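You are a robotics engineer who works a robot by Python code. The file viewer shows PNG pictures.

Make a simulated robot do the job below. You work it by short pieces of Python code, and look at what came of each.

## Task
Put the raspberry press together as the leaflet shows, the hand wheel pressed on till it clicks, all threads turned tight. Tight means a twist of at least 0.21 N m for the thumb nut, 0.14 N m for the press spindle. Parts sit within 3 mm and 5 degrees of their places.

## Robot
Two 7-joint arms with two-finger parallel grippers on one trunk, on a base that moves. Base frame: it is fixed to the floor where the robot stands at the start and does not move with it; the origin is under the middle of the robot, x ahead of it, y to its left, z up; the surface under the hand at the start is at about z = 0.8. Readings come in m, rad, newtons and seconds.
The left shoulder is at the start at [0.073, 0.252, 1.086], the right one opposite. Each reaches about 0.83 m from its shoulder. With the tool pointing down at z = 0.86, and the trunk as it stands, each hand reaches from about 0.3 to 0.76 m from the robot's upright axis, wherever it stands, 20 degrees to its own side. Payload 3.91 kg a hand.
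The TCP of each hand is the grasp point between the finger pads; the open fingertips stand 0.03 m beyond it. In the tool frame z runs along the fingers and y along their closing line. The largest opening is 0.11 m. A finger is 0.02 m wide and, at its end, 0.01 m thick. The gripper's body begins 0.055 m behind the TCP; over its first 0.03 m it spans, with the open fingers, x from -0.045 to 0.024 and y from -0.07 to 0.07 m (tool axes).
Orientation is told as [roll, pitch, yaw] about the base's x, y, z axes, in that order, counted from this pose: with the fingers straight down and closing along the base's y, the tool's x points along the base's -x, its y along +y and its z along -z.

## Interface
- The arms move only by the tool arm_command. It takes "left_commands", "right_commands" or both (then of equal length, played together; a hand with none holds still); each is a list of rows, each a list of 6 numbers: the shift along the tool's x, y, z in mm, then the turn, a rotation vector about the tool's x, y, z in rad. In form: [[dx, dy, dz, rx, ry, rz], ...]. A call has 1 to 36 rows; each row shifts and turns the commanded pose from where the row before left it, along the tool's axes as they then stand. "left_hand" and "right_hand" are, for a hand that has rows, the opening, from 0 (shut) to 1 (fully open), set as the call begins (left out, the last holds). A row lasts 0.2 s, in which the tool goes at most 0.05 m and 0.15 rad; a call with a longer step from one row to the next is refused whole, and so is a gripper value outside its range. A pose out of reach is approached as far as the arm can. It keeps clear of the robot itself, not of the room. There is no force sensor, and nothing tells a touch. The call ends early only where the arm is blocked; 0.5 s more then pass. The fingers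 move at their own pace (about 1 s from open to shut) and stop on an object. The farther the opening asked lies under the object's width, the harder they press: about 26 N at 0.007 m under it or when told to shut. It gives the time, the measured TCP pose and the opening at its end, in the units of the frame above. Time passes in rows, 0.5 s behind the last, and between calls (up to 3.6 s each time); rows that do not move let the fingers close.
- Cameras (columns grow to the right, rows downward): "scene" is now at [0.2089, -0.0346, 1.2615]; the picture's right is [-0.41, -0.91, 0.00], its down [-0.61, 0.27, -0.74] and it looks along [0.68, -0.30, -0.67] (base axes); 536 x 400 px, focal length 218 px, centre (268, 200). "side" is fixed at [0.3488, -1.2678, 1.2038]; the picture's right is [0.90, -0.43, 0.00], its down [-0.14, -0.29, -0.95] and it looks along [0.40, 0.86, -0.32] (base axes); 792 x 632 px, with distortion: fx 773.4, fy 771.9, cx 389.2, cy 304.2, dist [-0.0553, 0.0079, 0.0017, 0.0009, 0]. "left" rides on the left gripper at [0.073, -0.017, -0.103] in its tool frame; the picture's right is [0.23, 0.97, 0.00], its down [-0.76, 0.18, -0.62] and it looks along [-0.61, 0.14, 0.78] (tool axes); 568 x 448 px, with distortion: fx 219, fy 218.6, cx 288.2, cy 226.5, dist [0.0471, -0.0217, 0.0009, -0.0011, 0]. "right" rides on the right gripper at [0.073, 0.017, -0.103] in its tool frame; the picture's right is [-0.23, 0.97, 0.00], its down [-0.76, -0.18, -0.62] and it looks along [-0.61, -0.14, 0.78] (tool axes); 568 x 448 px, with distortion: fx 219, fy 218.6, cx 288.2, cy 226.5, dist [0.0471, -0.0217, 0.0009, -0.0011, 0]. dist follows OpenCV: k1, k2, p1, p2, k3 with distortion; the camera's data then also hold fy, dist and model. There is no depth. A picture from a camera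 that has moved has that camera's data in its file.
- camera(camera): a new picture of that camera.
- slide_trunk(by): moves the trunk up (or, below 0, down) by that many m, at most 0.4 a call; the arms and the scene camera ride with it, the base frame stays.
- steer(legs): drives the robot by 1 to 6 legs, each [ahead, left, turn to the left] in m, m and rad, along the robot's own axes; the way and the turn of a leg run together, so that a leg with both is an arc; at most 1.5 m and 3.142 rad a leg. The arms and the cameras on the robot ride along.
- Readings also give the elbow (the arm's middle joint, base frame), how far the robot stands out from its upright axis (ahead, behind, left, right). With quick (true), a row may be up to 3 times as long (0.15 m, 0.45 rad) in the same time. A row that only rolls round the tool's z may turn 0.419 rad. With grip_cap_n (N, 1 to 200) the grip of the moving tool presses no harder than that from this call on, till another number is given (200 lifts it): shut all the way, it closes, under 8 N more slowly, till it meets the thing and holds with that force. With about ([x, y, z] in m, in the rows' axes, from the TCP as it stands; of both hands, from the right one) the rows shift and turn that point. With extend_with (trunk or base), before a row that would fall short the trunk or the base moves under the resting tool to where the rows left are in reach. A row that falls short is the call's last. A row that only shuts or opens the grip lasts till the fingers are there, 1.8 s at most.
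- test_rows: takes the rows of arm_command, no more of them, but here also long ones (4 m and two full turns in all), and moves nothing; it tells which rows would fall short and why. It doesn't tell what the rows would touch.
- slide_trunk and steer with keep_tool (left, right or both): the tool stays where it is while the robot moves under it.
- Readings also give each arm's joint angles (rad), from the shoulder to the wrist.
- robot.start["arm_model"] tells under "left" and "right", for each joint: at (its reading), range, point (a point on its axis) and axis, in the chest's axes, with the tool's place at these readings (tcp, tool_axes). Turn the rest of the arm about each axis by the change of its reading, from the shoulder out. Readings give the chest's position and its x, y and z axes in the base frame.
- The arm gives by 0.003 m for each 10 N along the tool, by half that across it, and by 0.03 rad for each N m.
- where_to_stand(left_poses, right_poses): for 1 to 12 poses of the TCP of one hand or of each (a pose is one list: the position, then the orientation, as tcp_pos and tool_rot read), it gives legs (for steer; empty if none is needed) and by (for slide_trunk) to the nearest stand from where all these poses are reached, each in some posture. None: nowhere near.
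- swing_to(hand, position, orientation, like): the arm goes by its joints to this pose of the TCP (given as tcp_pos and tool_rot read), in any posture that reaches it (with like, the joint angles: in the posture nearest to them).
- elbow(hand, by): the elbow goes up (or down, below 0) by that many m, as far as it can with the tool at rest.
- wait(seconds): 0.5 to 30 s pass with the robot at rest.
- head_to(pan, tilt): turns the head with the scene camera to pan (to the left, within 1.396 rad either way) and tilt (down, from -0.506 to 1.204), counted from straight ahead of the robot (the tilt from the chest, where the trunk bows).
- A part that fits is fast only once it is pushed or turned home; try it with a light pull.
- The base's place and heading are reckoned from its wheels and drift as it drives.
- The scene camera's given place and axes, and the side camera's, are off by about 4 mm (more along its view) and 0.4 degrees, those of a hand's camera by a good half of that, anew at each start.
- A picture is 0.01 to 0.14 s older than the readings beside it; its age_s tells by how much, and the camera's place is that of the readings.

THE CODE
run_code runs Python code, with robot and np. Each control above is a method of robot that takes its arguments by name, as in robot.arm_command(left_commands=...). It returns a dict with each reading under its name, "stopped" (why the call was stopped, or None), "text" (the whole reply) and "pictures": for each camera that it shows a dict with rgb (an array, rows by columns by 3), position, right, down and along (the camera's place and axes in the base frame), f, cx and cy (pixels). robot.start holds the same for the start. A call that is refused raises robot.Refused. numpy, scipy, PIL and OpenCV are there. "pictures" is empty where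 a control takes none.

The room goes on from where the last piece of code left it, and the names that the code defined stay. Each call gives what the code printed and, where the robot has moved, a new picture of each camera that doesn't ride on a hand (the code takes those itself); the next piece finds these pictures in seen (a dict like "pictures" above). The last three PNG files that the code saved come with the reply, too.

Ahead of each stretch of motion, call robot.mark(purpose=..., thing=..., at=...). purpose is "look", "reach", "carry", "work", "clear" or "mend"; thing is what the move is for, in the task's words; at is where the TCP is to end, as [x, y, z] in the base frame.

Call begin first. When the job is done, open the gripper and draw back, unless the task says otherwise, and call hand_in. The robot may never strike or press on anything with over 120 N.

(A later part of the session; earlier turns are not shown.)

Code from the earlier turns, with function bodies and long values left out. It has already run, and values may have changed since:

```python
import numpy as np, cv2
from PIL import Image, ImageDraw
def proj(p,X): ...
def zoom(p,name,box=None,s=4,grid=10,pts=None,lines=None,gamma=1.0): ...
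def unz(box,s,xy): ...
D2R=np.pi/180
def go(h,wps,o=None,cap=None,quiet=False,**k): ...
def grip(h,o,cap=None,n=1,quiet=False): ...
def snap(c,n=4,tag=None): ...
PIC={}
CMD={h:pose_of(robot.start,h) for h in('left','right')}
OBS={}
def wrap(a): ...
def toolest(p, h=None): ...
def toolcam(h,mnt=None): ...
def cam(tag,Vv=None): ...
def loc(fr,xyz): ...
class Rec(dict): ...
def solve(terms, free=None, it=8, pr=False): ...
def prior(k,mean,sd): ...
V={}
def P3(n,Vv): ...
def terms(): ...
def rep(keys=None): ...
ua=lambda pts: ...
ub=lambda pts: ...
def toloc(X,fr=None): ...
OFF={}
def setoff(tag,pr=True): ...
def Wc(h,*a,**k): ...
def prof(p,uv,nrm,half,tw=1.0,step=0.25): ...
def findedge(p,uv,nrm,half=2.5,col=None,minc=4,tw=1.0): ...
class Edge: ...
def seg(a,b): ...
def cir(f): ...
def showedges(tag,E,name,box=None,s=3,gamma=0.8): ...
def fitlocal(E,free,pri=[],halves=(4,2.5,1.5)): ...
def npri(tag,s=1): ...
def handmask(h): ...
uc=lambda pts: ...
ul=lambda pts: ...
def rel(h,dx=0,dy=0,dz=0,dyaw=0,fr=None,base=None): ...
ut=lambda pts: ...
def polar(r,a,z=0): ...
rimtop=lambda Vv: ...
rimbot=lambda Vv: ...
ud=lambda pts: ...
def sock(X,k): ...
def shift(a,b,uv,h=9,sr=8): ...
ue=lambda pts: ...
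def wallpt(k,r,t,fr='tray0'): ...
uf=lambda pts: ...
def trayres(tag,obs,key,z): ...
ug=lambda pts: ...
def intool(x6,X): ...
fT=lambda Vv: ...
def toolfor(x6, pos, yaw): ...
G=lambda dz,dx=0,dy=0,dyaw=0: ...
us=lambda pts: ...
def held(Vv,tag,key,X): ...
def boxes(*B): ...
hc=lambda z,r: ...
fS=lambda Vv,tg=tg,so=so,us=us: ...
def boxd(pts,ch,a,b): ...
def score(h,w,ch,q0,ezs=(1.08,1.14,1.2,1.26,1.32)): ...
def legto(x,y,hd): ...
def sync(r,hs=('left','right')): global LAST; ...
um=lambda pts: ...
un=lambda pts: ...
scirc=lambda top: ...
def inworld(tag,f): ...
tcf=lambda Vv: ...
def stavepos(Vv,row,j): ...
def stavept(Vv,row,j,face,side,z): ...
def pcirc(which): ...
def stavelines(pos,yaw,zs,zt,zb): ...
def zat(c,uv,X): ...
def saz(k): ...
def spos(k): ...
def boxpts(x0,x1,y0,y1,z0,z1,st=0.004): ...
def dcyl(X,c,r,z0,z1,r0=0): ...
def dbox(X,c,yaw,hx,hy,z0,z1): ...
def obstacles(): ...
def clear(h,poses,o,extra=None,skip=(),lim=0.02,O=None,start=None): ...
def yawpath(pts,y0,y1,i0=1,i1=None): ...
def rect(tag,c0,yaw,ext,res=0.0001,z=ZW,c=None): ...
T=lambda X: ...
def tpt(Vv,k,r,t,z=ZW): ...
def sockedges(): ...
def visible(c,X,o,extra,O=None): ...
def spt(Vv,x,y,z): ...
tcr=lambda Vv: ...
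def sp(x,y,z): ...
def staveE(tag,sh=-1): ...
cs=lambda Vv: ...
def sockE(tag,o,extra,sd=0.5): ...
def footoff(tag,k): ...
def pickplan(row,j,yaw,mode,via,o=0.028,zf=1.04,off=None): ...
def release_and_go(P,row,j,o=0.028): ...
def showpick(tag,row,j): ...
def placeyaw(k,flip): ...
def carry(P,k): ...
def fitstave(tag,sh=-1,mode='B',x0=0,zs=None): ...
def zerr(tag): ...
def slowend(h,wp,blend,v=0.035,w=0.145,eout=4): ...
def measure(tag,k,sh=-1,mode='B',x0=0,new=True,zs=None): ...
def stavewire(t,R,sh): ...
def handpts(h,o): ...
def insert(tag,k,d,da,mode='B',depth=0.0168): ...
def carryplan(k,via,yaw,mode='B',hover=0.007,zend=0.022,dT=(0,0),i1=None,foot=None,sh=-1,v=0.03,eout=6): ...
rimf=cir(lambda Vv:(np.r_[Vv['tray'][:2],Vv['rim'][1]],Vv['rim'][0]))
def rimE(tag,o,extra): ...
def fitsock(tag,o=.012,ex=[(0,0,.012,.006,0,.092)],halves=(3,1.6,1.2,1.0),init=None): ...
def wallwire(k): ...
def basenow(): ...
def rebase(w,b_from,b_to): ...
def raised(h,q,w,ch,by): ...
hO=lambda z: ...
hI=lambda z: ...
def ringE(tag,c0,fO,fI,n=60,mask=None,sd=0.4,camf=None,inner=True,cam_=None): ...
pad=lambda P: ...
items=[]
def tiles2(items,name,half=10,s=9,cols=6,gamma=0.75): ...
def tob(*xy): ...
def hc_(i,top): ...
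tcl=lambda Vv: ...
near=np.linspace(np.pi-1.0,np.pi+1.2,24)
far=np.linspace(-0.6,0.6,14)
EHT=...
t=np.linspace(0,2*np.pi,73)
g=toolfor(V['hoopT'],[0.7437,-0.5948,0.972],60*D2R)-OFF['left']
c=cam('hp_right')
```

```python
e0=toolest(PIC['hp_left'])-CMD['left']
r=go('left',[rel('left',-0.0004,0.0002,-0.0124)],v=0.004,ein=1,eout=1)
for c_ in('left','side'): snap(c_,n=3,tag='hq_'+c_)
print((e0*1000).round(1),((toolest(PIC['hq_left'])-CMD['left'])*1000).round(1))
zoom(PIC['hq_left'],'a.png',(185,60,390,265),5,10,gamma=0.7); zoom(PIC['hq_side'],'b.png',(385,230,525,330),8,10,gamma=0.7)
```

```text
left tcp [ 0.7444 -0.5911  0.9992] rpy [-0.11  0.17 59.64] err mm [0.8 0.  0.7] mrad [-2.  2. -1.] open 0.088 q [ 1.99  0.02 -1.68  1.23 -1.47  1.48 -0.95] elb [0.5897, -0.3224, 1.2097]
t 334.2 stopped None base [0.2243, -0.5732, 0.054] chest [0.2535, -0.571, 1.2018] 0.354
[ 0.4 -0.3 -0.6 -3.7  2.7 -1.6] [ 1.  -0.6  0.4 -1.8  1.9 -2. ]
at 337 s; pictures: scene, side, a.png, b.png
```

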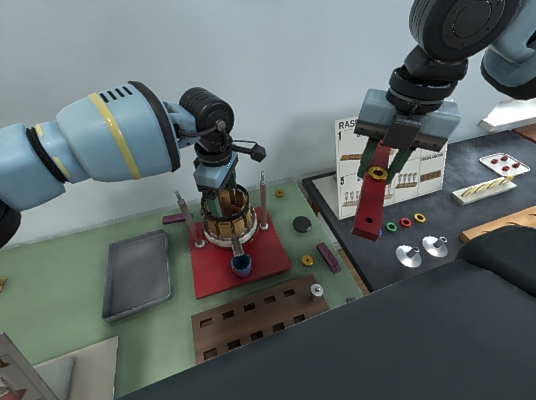

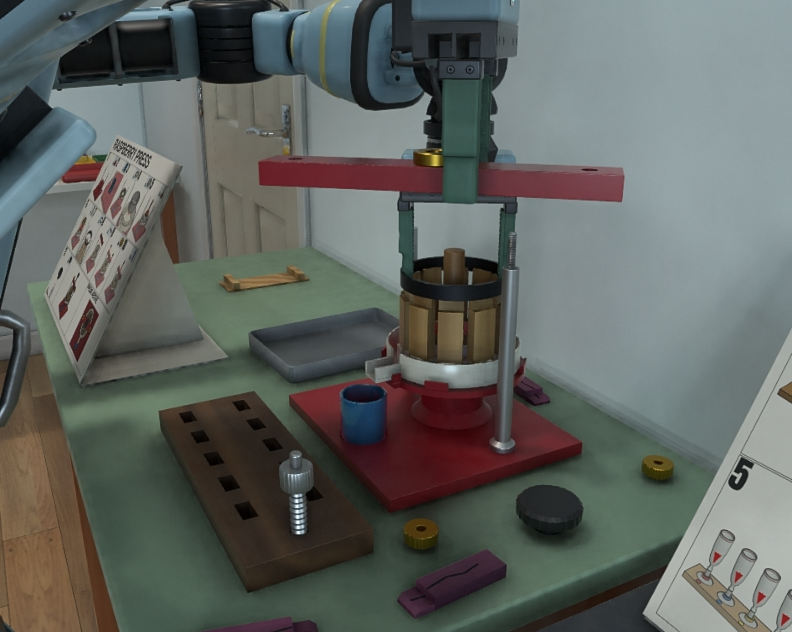

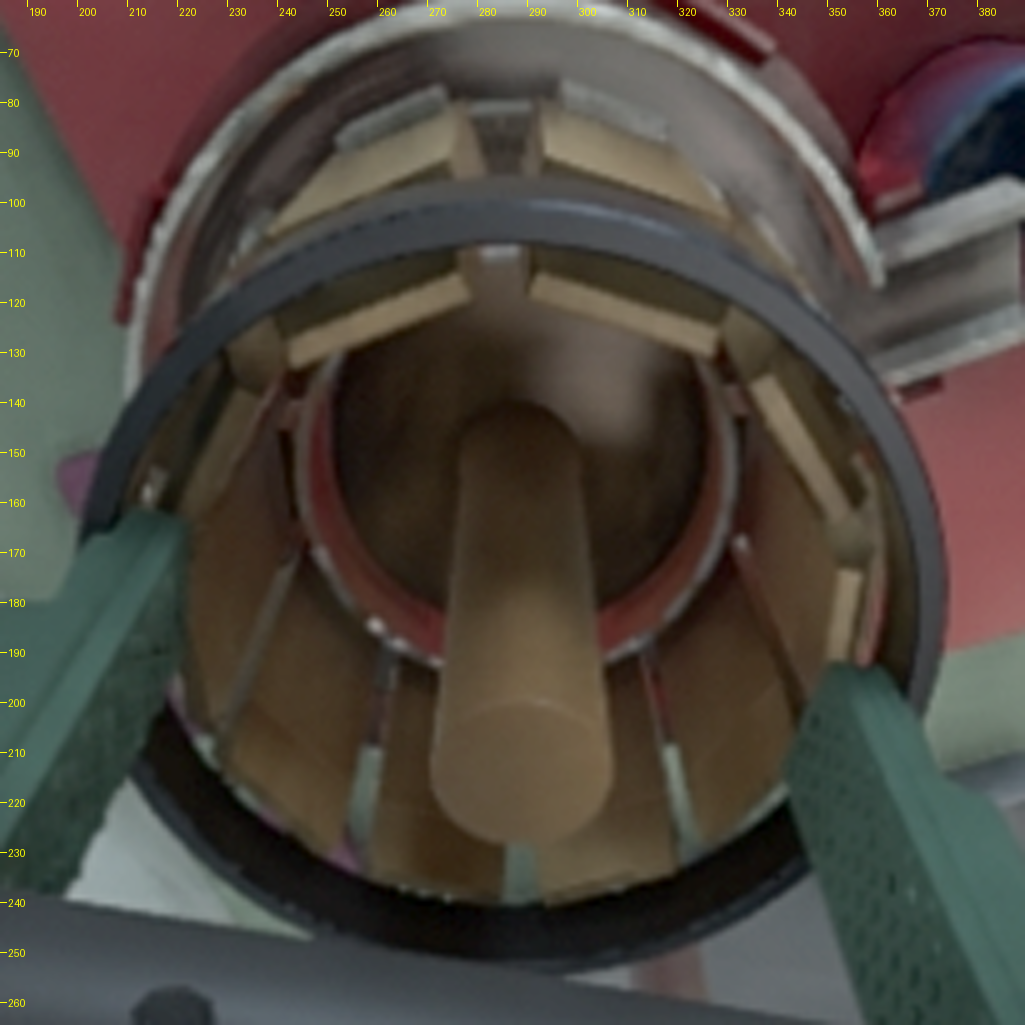

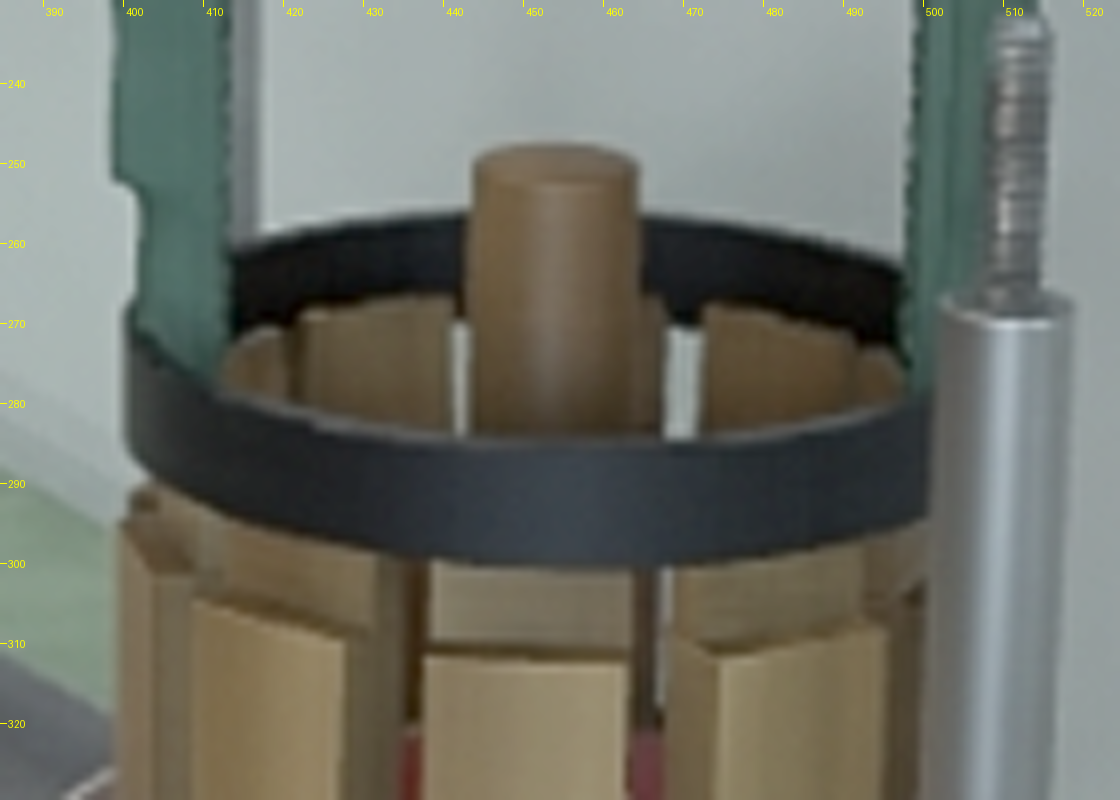

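```python
robot.mark(purpose='clear',thing='hoop',at=[0.7437,-0.5948,0.998])
r=grip('left',0.078)
for c_ in('left','side'): snap(c_,n=3,tag='hr_'+c_)
zoom(PIC['hr_left'],'a.png',(185,60,390,265),5,10,gamma=0.7); zoom(PIC['hr_side'],'b.png',(385,230,525,330),8,10,gamma=0.7)
```

```text
left tcp [ 0.7439 -0.5906  0.9993] rpy [ 0.17  0.06 59.59] err mm [0.3 0.5 0.8] mrad [ 3.  0. -2.] open 0.0785 q [ 1.99  0.01 -1.69  1.23 -1.47  1.49 -0.95] elb [0.5887, -0.3218, 1.2102]
t 338.4 stopped None base [0.2243, -0.5732, 0.054] chest [0.2533, -0.571, 1.2017] 0.354
at 338 s; pictures: scene, side, a.png, b.png
```

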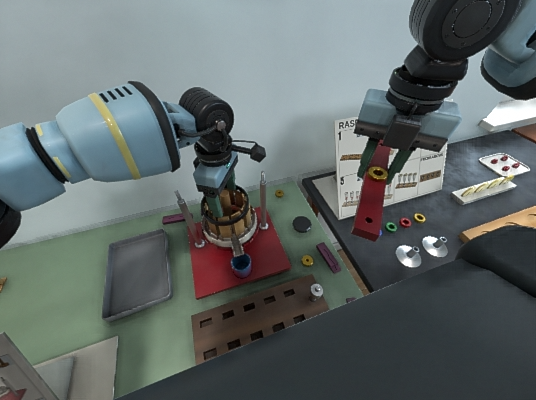

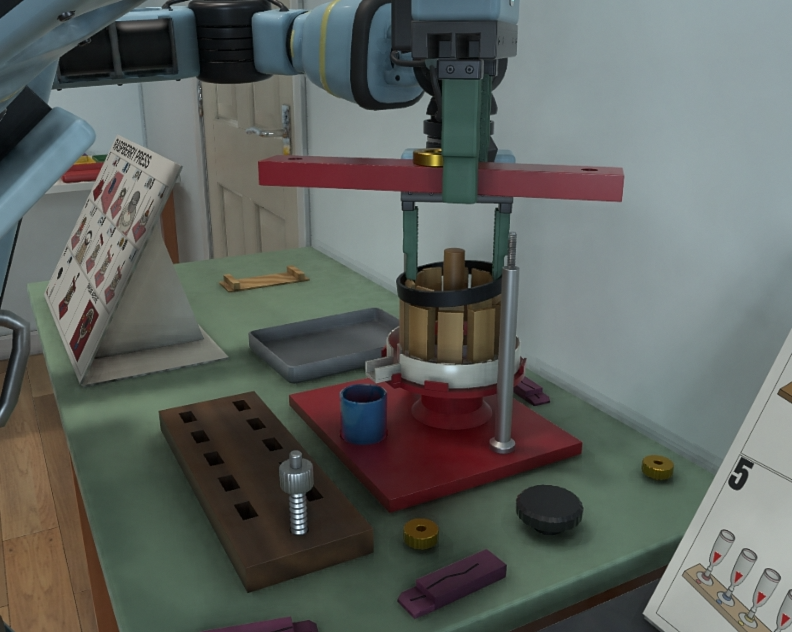

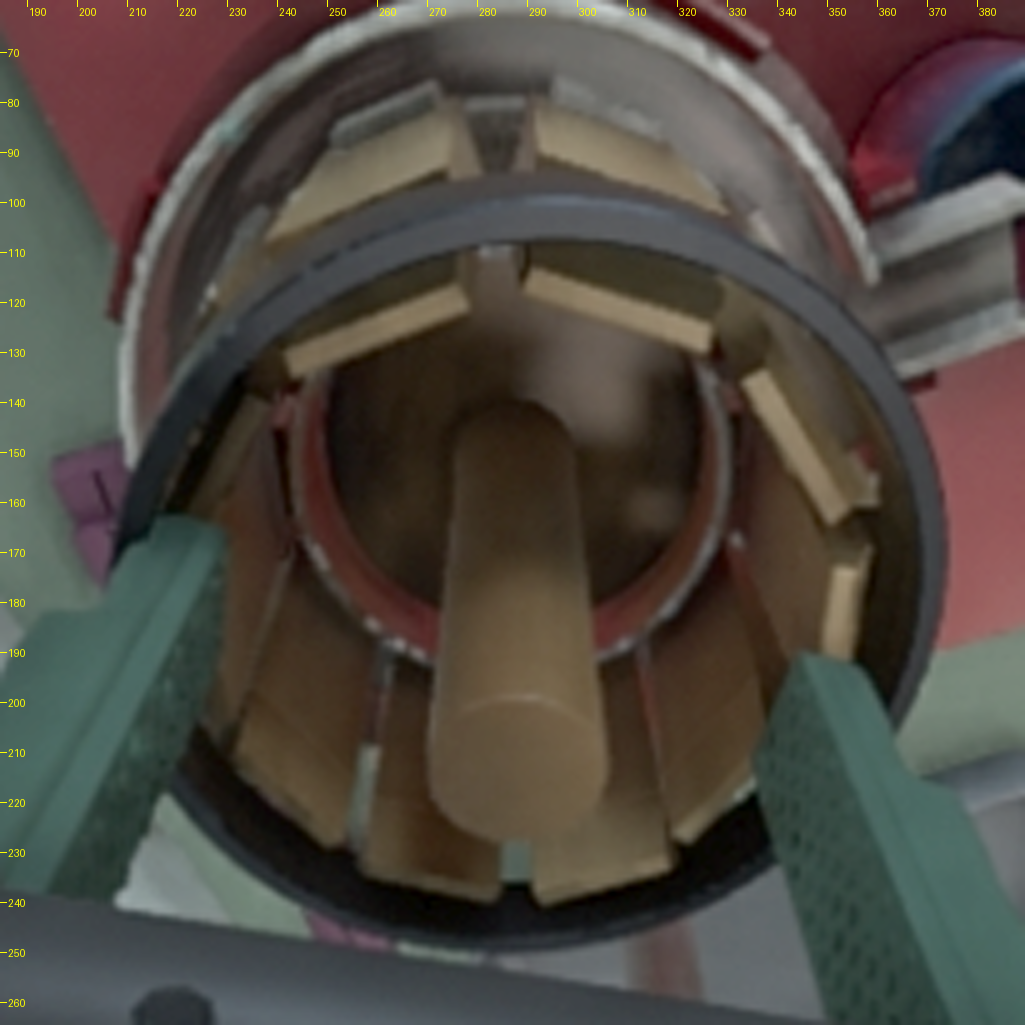

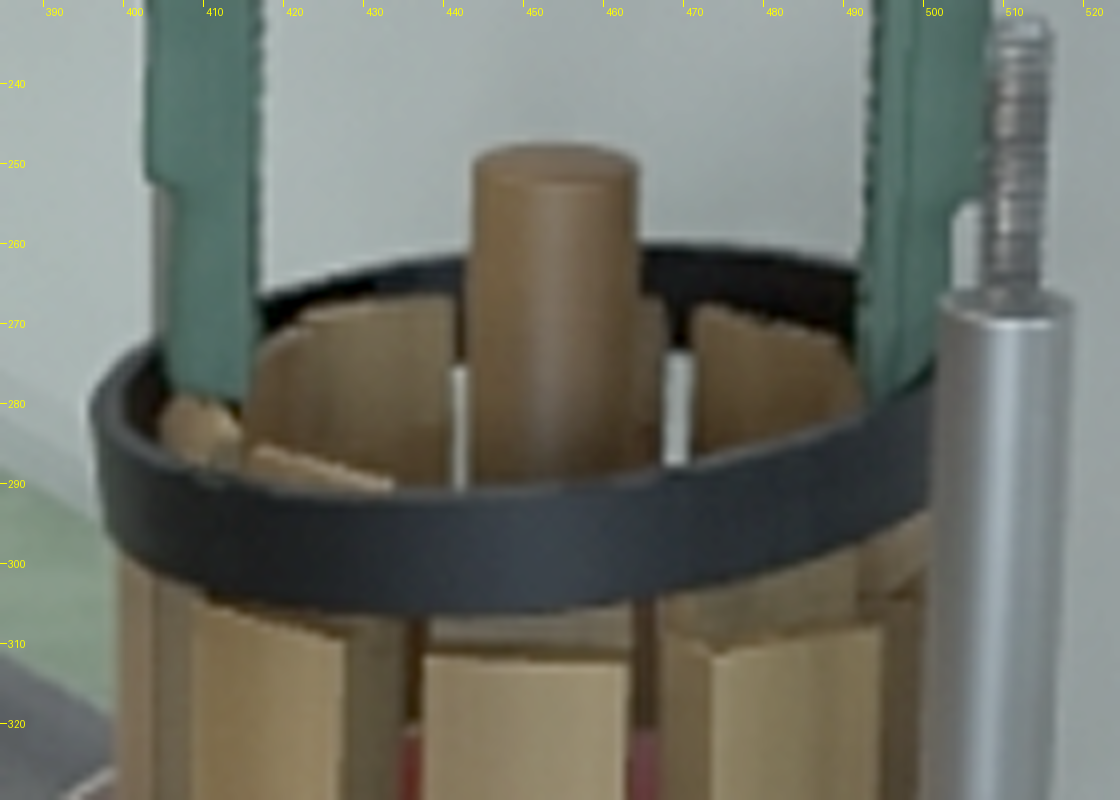

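```python
robot.mark(purpose='mend',thing='hoop',at=[0.7437,-0.5948,0.998])
r=grip('left',0.0895)
for c_ in('left','side'): snap(c_,n=3,tag='hs_'+c_)
zoom(PIC['hs_left'],'a.png',(185,60,390,265),5,10,gamma=0.7); zoom(PIC['hs_side'],'b.png',(385,230,525,330),8,10,gamma=0.7)
```

```text
left tcp [ 0.7428 -0.5902  0.9983] rpy [ 0.17  0.06 59.59] err mm [-0.8  0.9 -0.2] mrad [ 3.  0. -2.] open 0.0887 q [ 1.99  0.02 -1.69  1.23 -1.47  1.49 -0.95] elb [0.5917, -0.3206, 1.2133]
t 339.2 stopped None base [0.2243, -0.5732, 0.054] chest [0.2534, -0.5701, 1.2028] 0.354
at 339 s; pictures: scene, side, a.png, b.png
```

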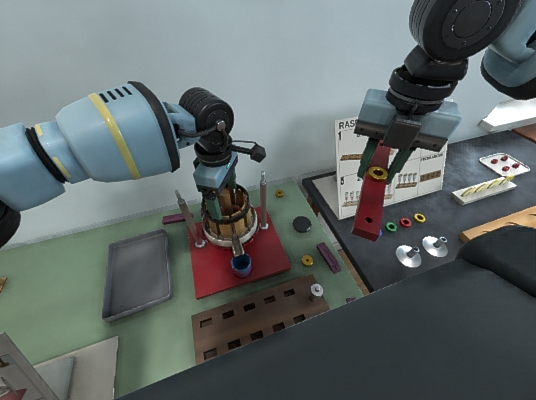

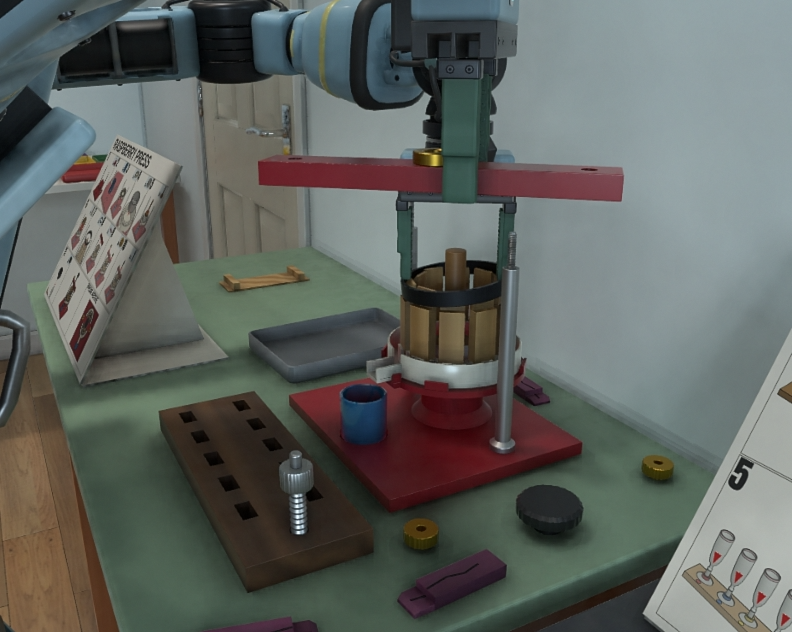

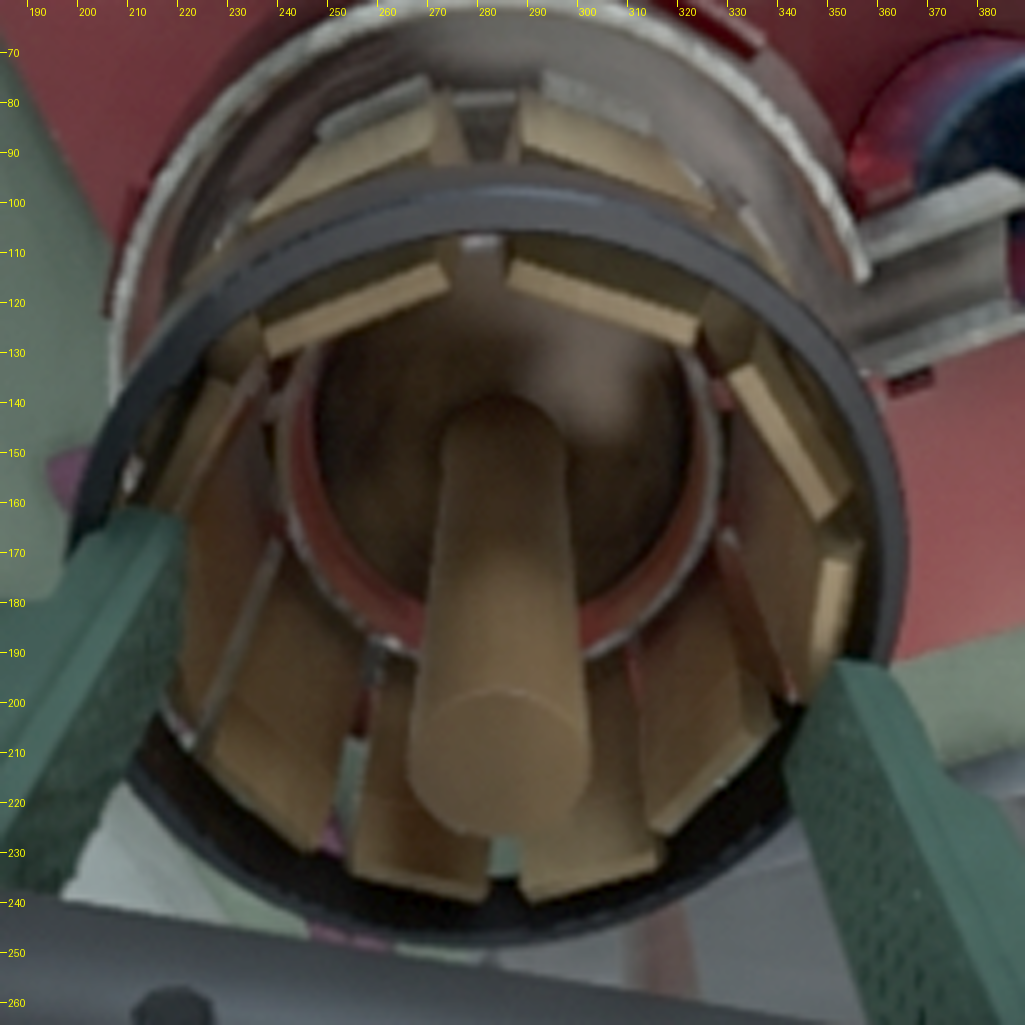

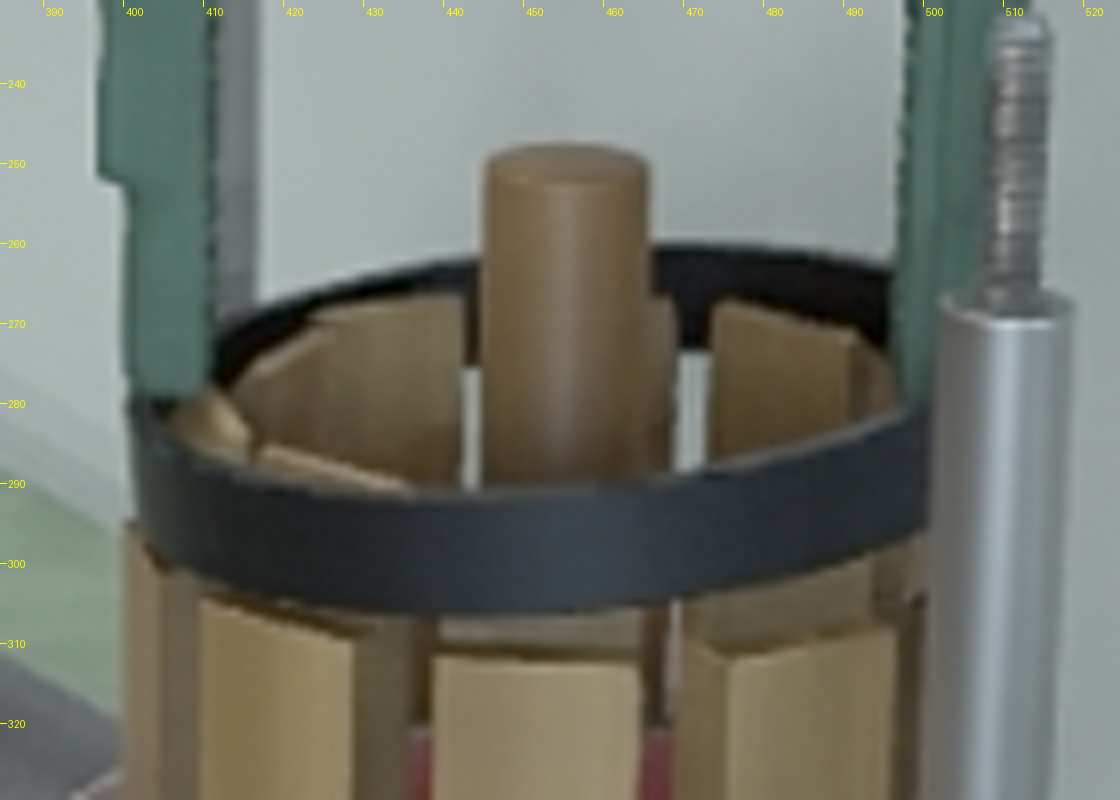

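```python
r=grip('left',0.080)
for c_ in('left','side'): snap(c_,n=3,tag='ht_'+c_)
zoom(PIC['ht_left'],'a.png',(185,60,390,265),5,10,gamma=0.7); zoom(PIC['ht_side'],'b.png',(385,230,525,330),8,10,gamma=0.7)
```

```text
left tcp [ 0.7441 -0.5906  1.    ] rpy [ 0.17  0.06 59.59] err mm [0.5 0.5 1.5] mrad [ 3.  0. -2.] open 0.0801 q [ 1.99  0.01 -1.68  1.23 -1.47  1.49 -0.95] elb [0.5946, -0.326, 1.211]
t 339.8 stopped None base [0.2244, -0.5732, 0.054] chest [0.2536, -0.5704, 1.2028] 0.354
at 340 s; pictures: scene, side, a.png, b.png
```

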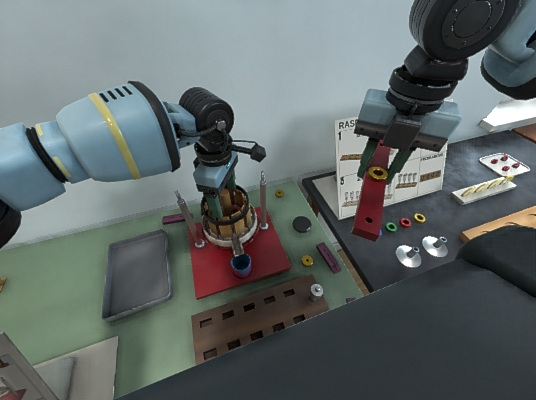

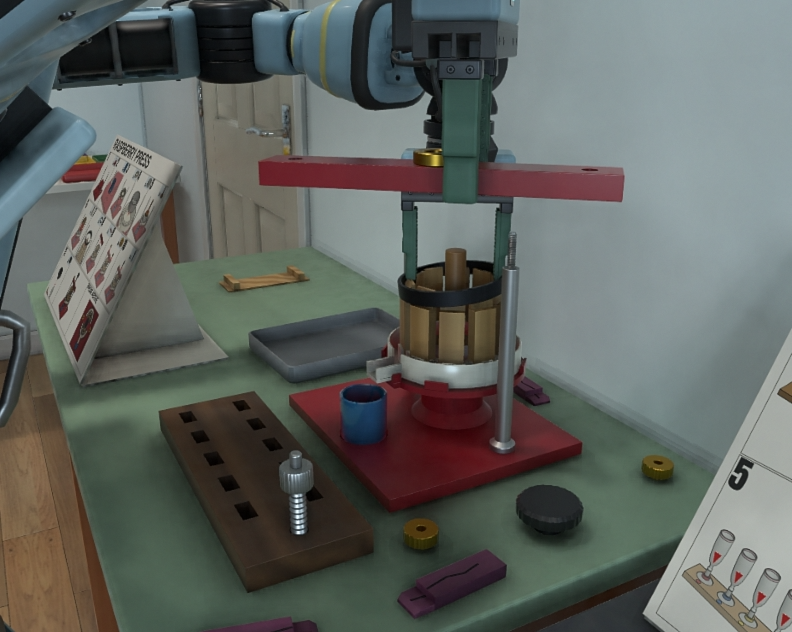

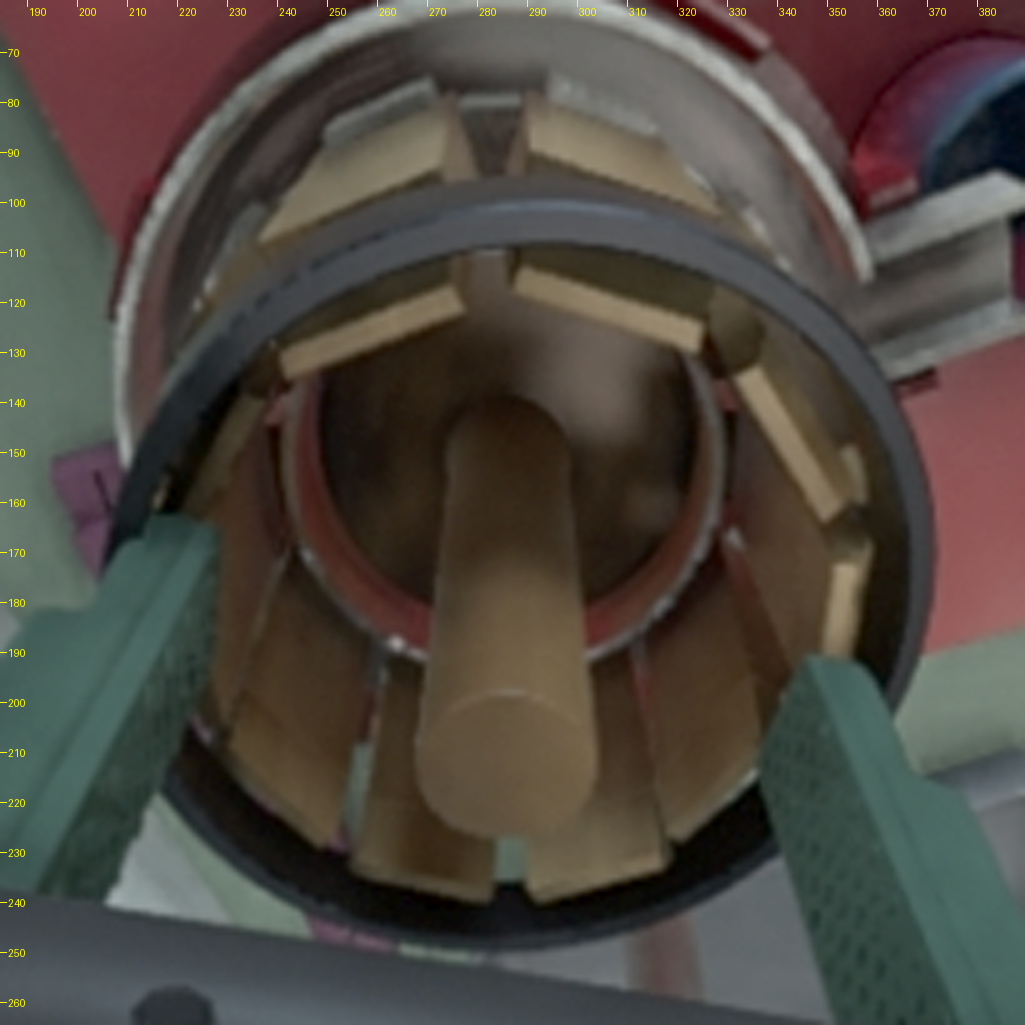

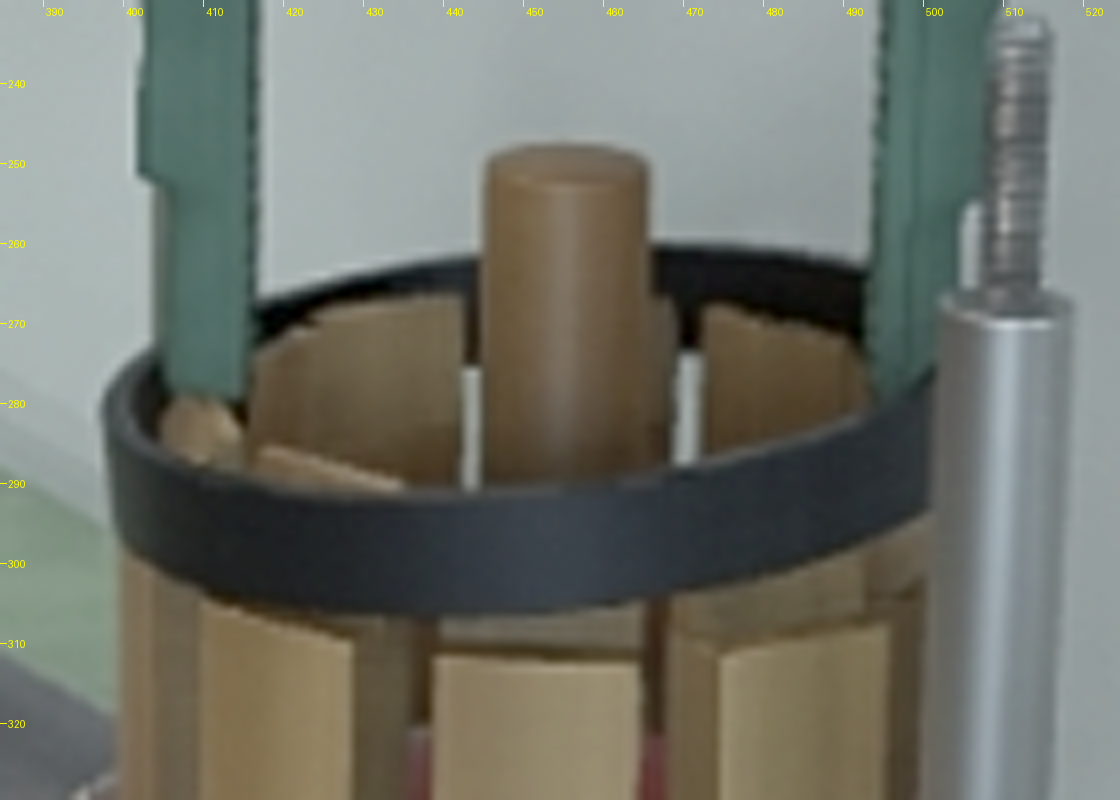

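```python
snap('right',tag='ht_right'); snap('scene',tag='ht_scene')
zoom(PIC['ht_right'],'a.png',(40,140,170,250),9,10,gamma=0.6)
zoom(PIC['ht_scene'],'b.png',(190,165,265,235),14,10,gamma=0.6)
I=Image.new('RGB',(1120,1000))
for i,tg in enumerate(('hq_left','hr_left','hs_left','ht_left')):
    I.paste(zoom(PIC[tg],None,(190,120,260,230),4,10,gamma=0.5),(280*i,0))
for i,tg in enumerate(('hq_side','hr_side','hs_side','ht_side')):
    I.paste(zoom(PIC[tg],None,(480,250,515,320),8,10,gamma=0.5),(280*i,440))
I.save('c.png')
```

```text
at 340 s; pictures: a.png, b.png, c.png
```

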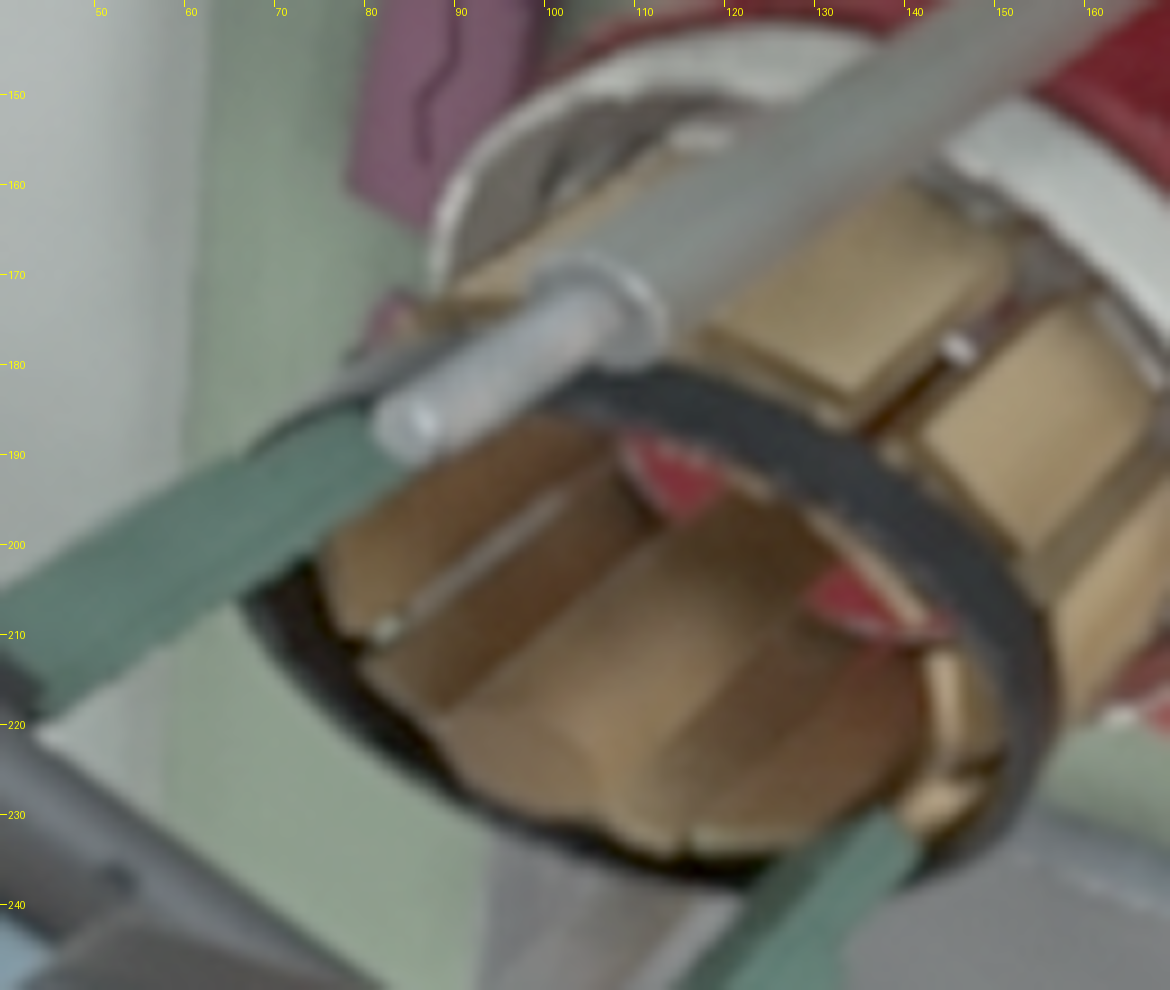

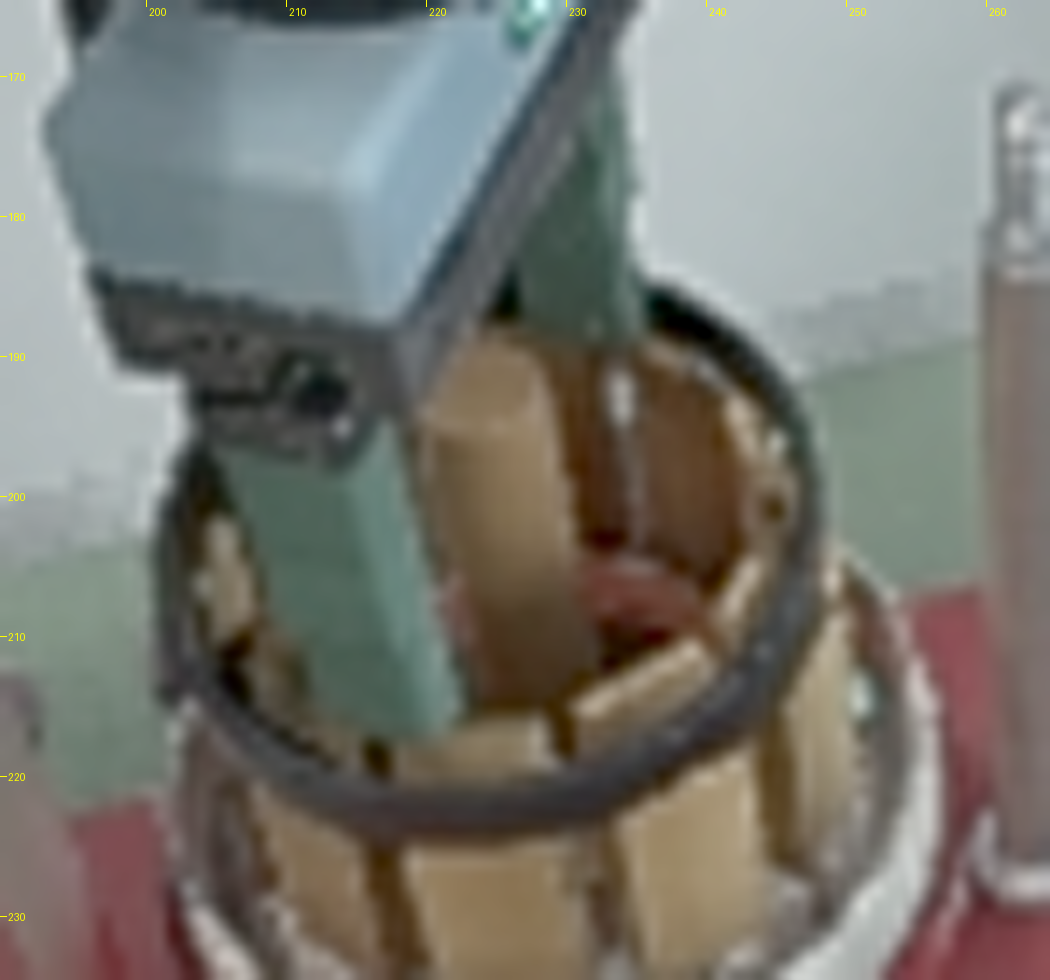

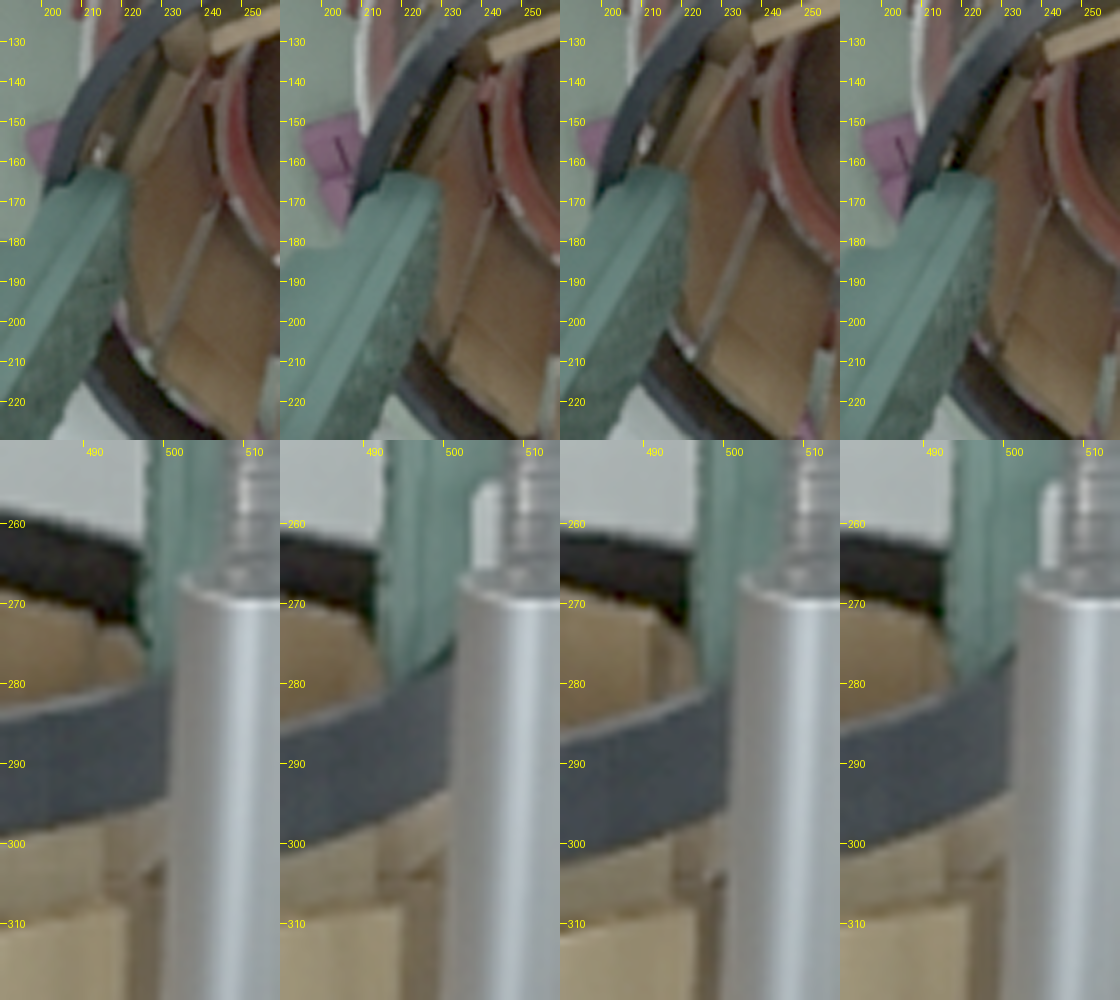

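```python
r=grip('left',0.074,cap=12)
for c_ in('left','side'): snap(c_,n=3,tag='hu_'+c_)
zoom(PIC['hu_left'],'a.png',(185,60,390,265),5,10,gamma=0.7); zoom(PIC['hu_side'],'b.png',(360,230,540,400),6,10,gamma=0.7)
```

```text
left tcp [ 0.7442 -0.5909  0.9999] rpy [ 0.17  0.06 59.59] err mm [0.6 0.2 1.4] mrad [ 3.  0. -2.] open 0.0766 q [ 1.99  0.01 -1.68  1.23 -1.47  1.49 -0.95] elb [0.591, -0.3246, 1.2119]
t 340.8 stopped None base [0.2244, -0.5732, 0.054] chest [0.2537, -0.5703, 1.2028] 0.354
at 341 s; pictures: scene, side, a.png, b.png
```

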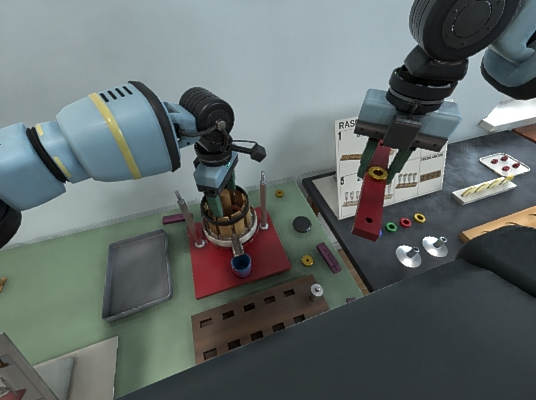

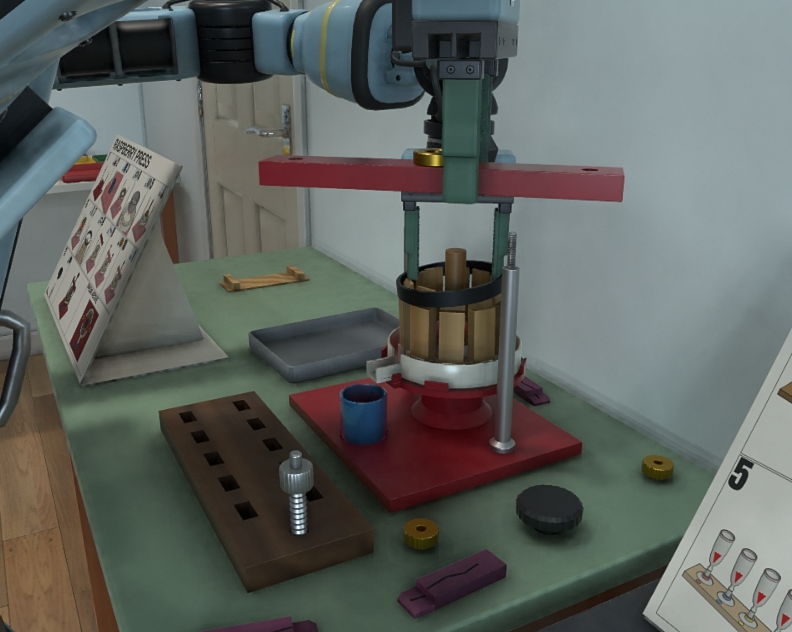

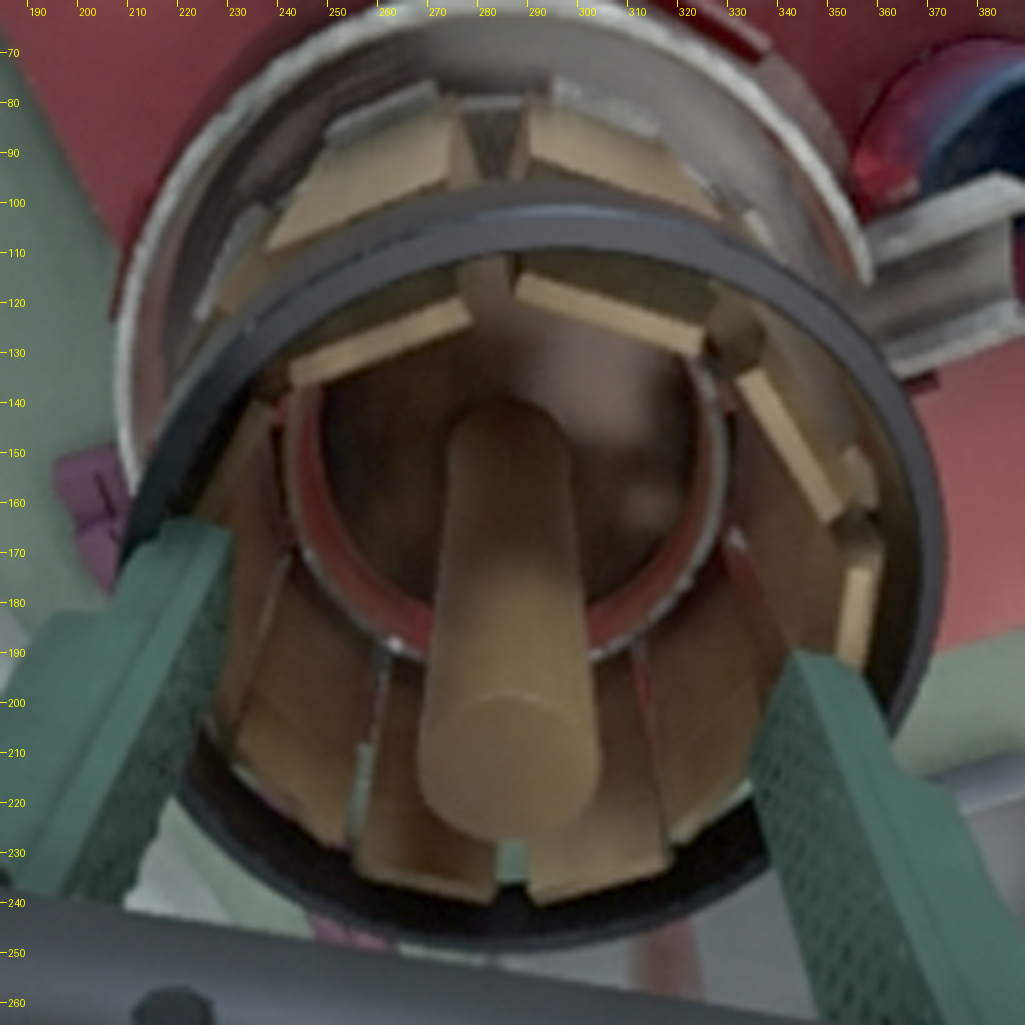

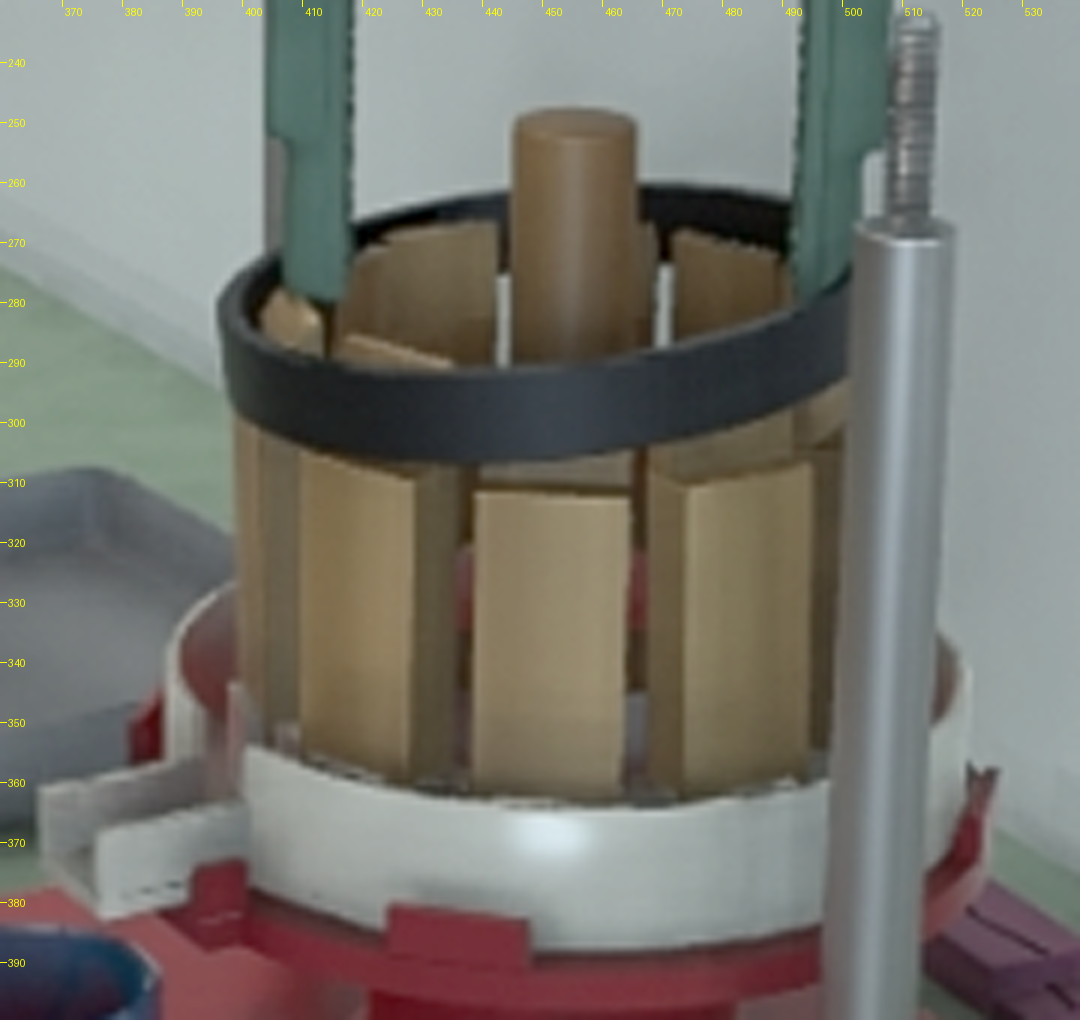

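```python
r=grip('left',0.070,cap=200)
for c_ in('left','side'): snap(c_,n=3,tag='hv_'+c_)
zoom(PIC['hv_left'],'a.png',(185,60,390,265),5,10,gamma=0.7); zoom(PIC['hv_side'],'b.png',(360,230,540,400),6,10,gamma=0.7)
```

```text
left tcp [ 0.7436 -0.5914  1.    ] rpy [ 0.17  0.06 59.59] err mm [-0.  -0.3  1.5] mrad [ 3.  0. -2.] open 0.0714 q [ 1.99  0.01 -1.68  1.22 -1.47  1.49 -0.96] elb [0.5903, -0.3242, 1.213]
t 341.4 stopped None base [0.2244, -0.5732, 0.054] chest [0.2539, -0.5705, 1.2028] 0.354
at 342 s; pictures: scene, side, a.png, b.png
```

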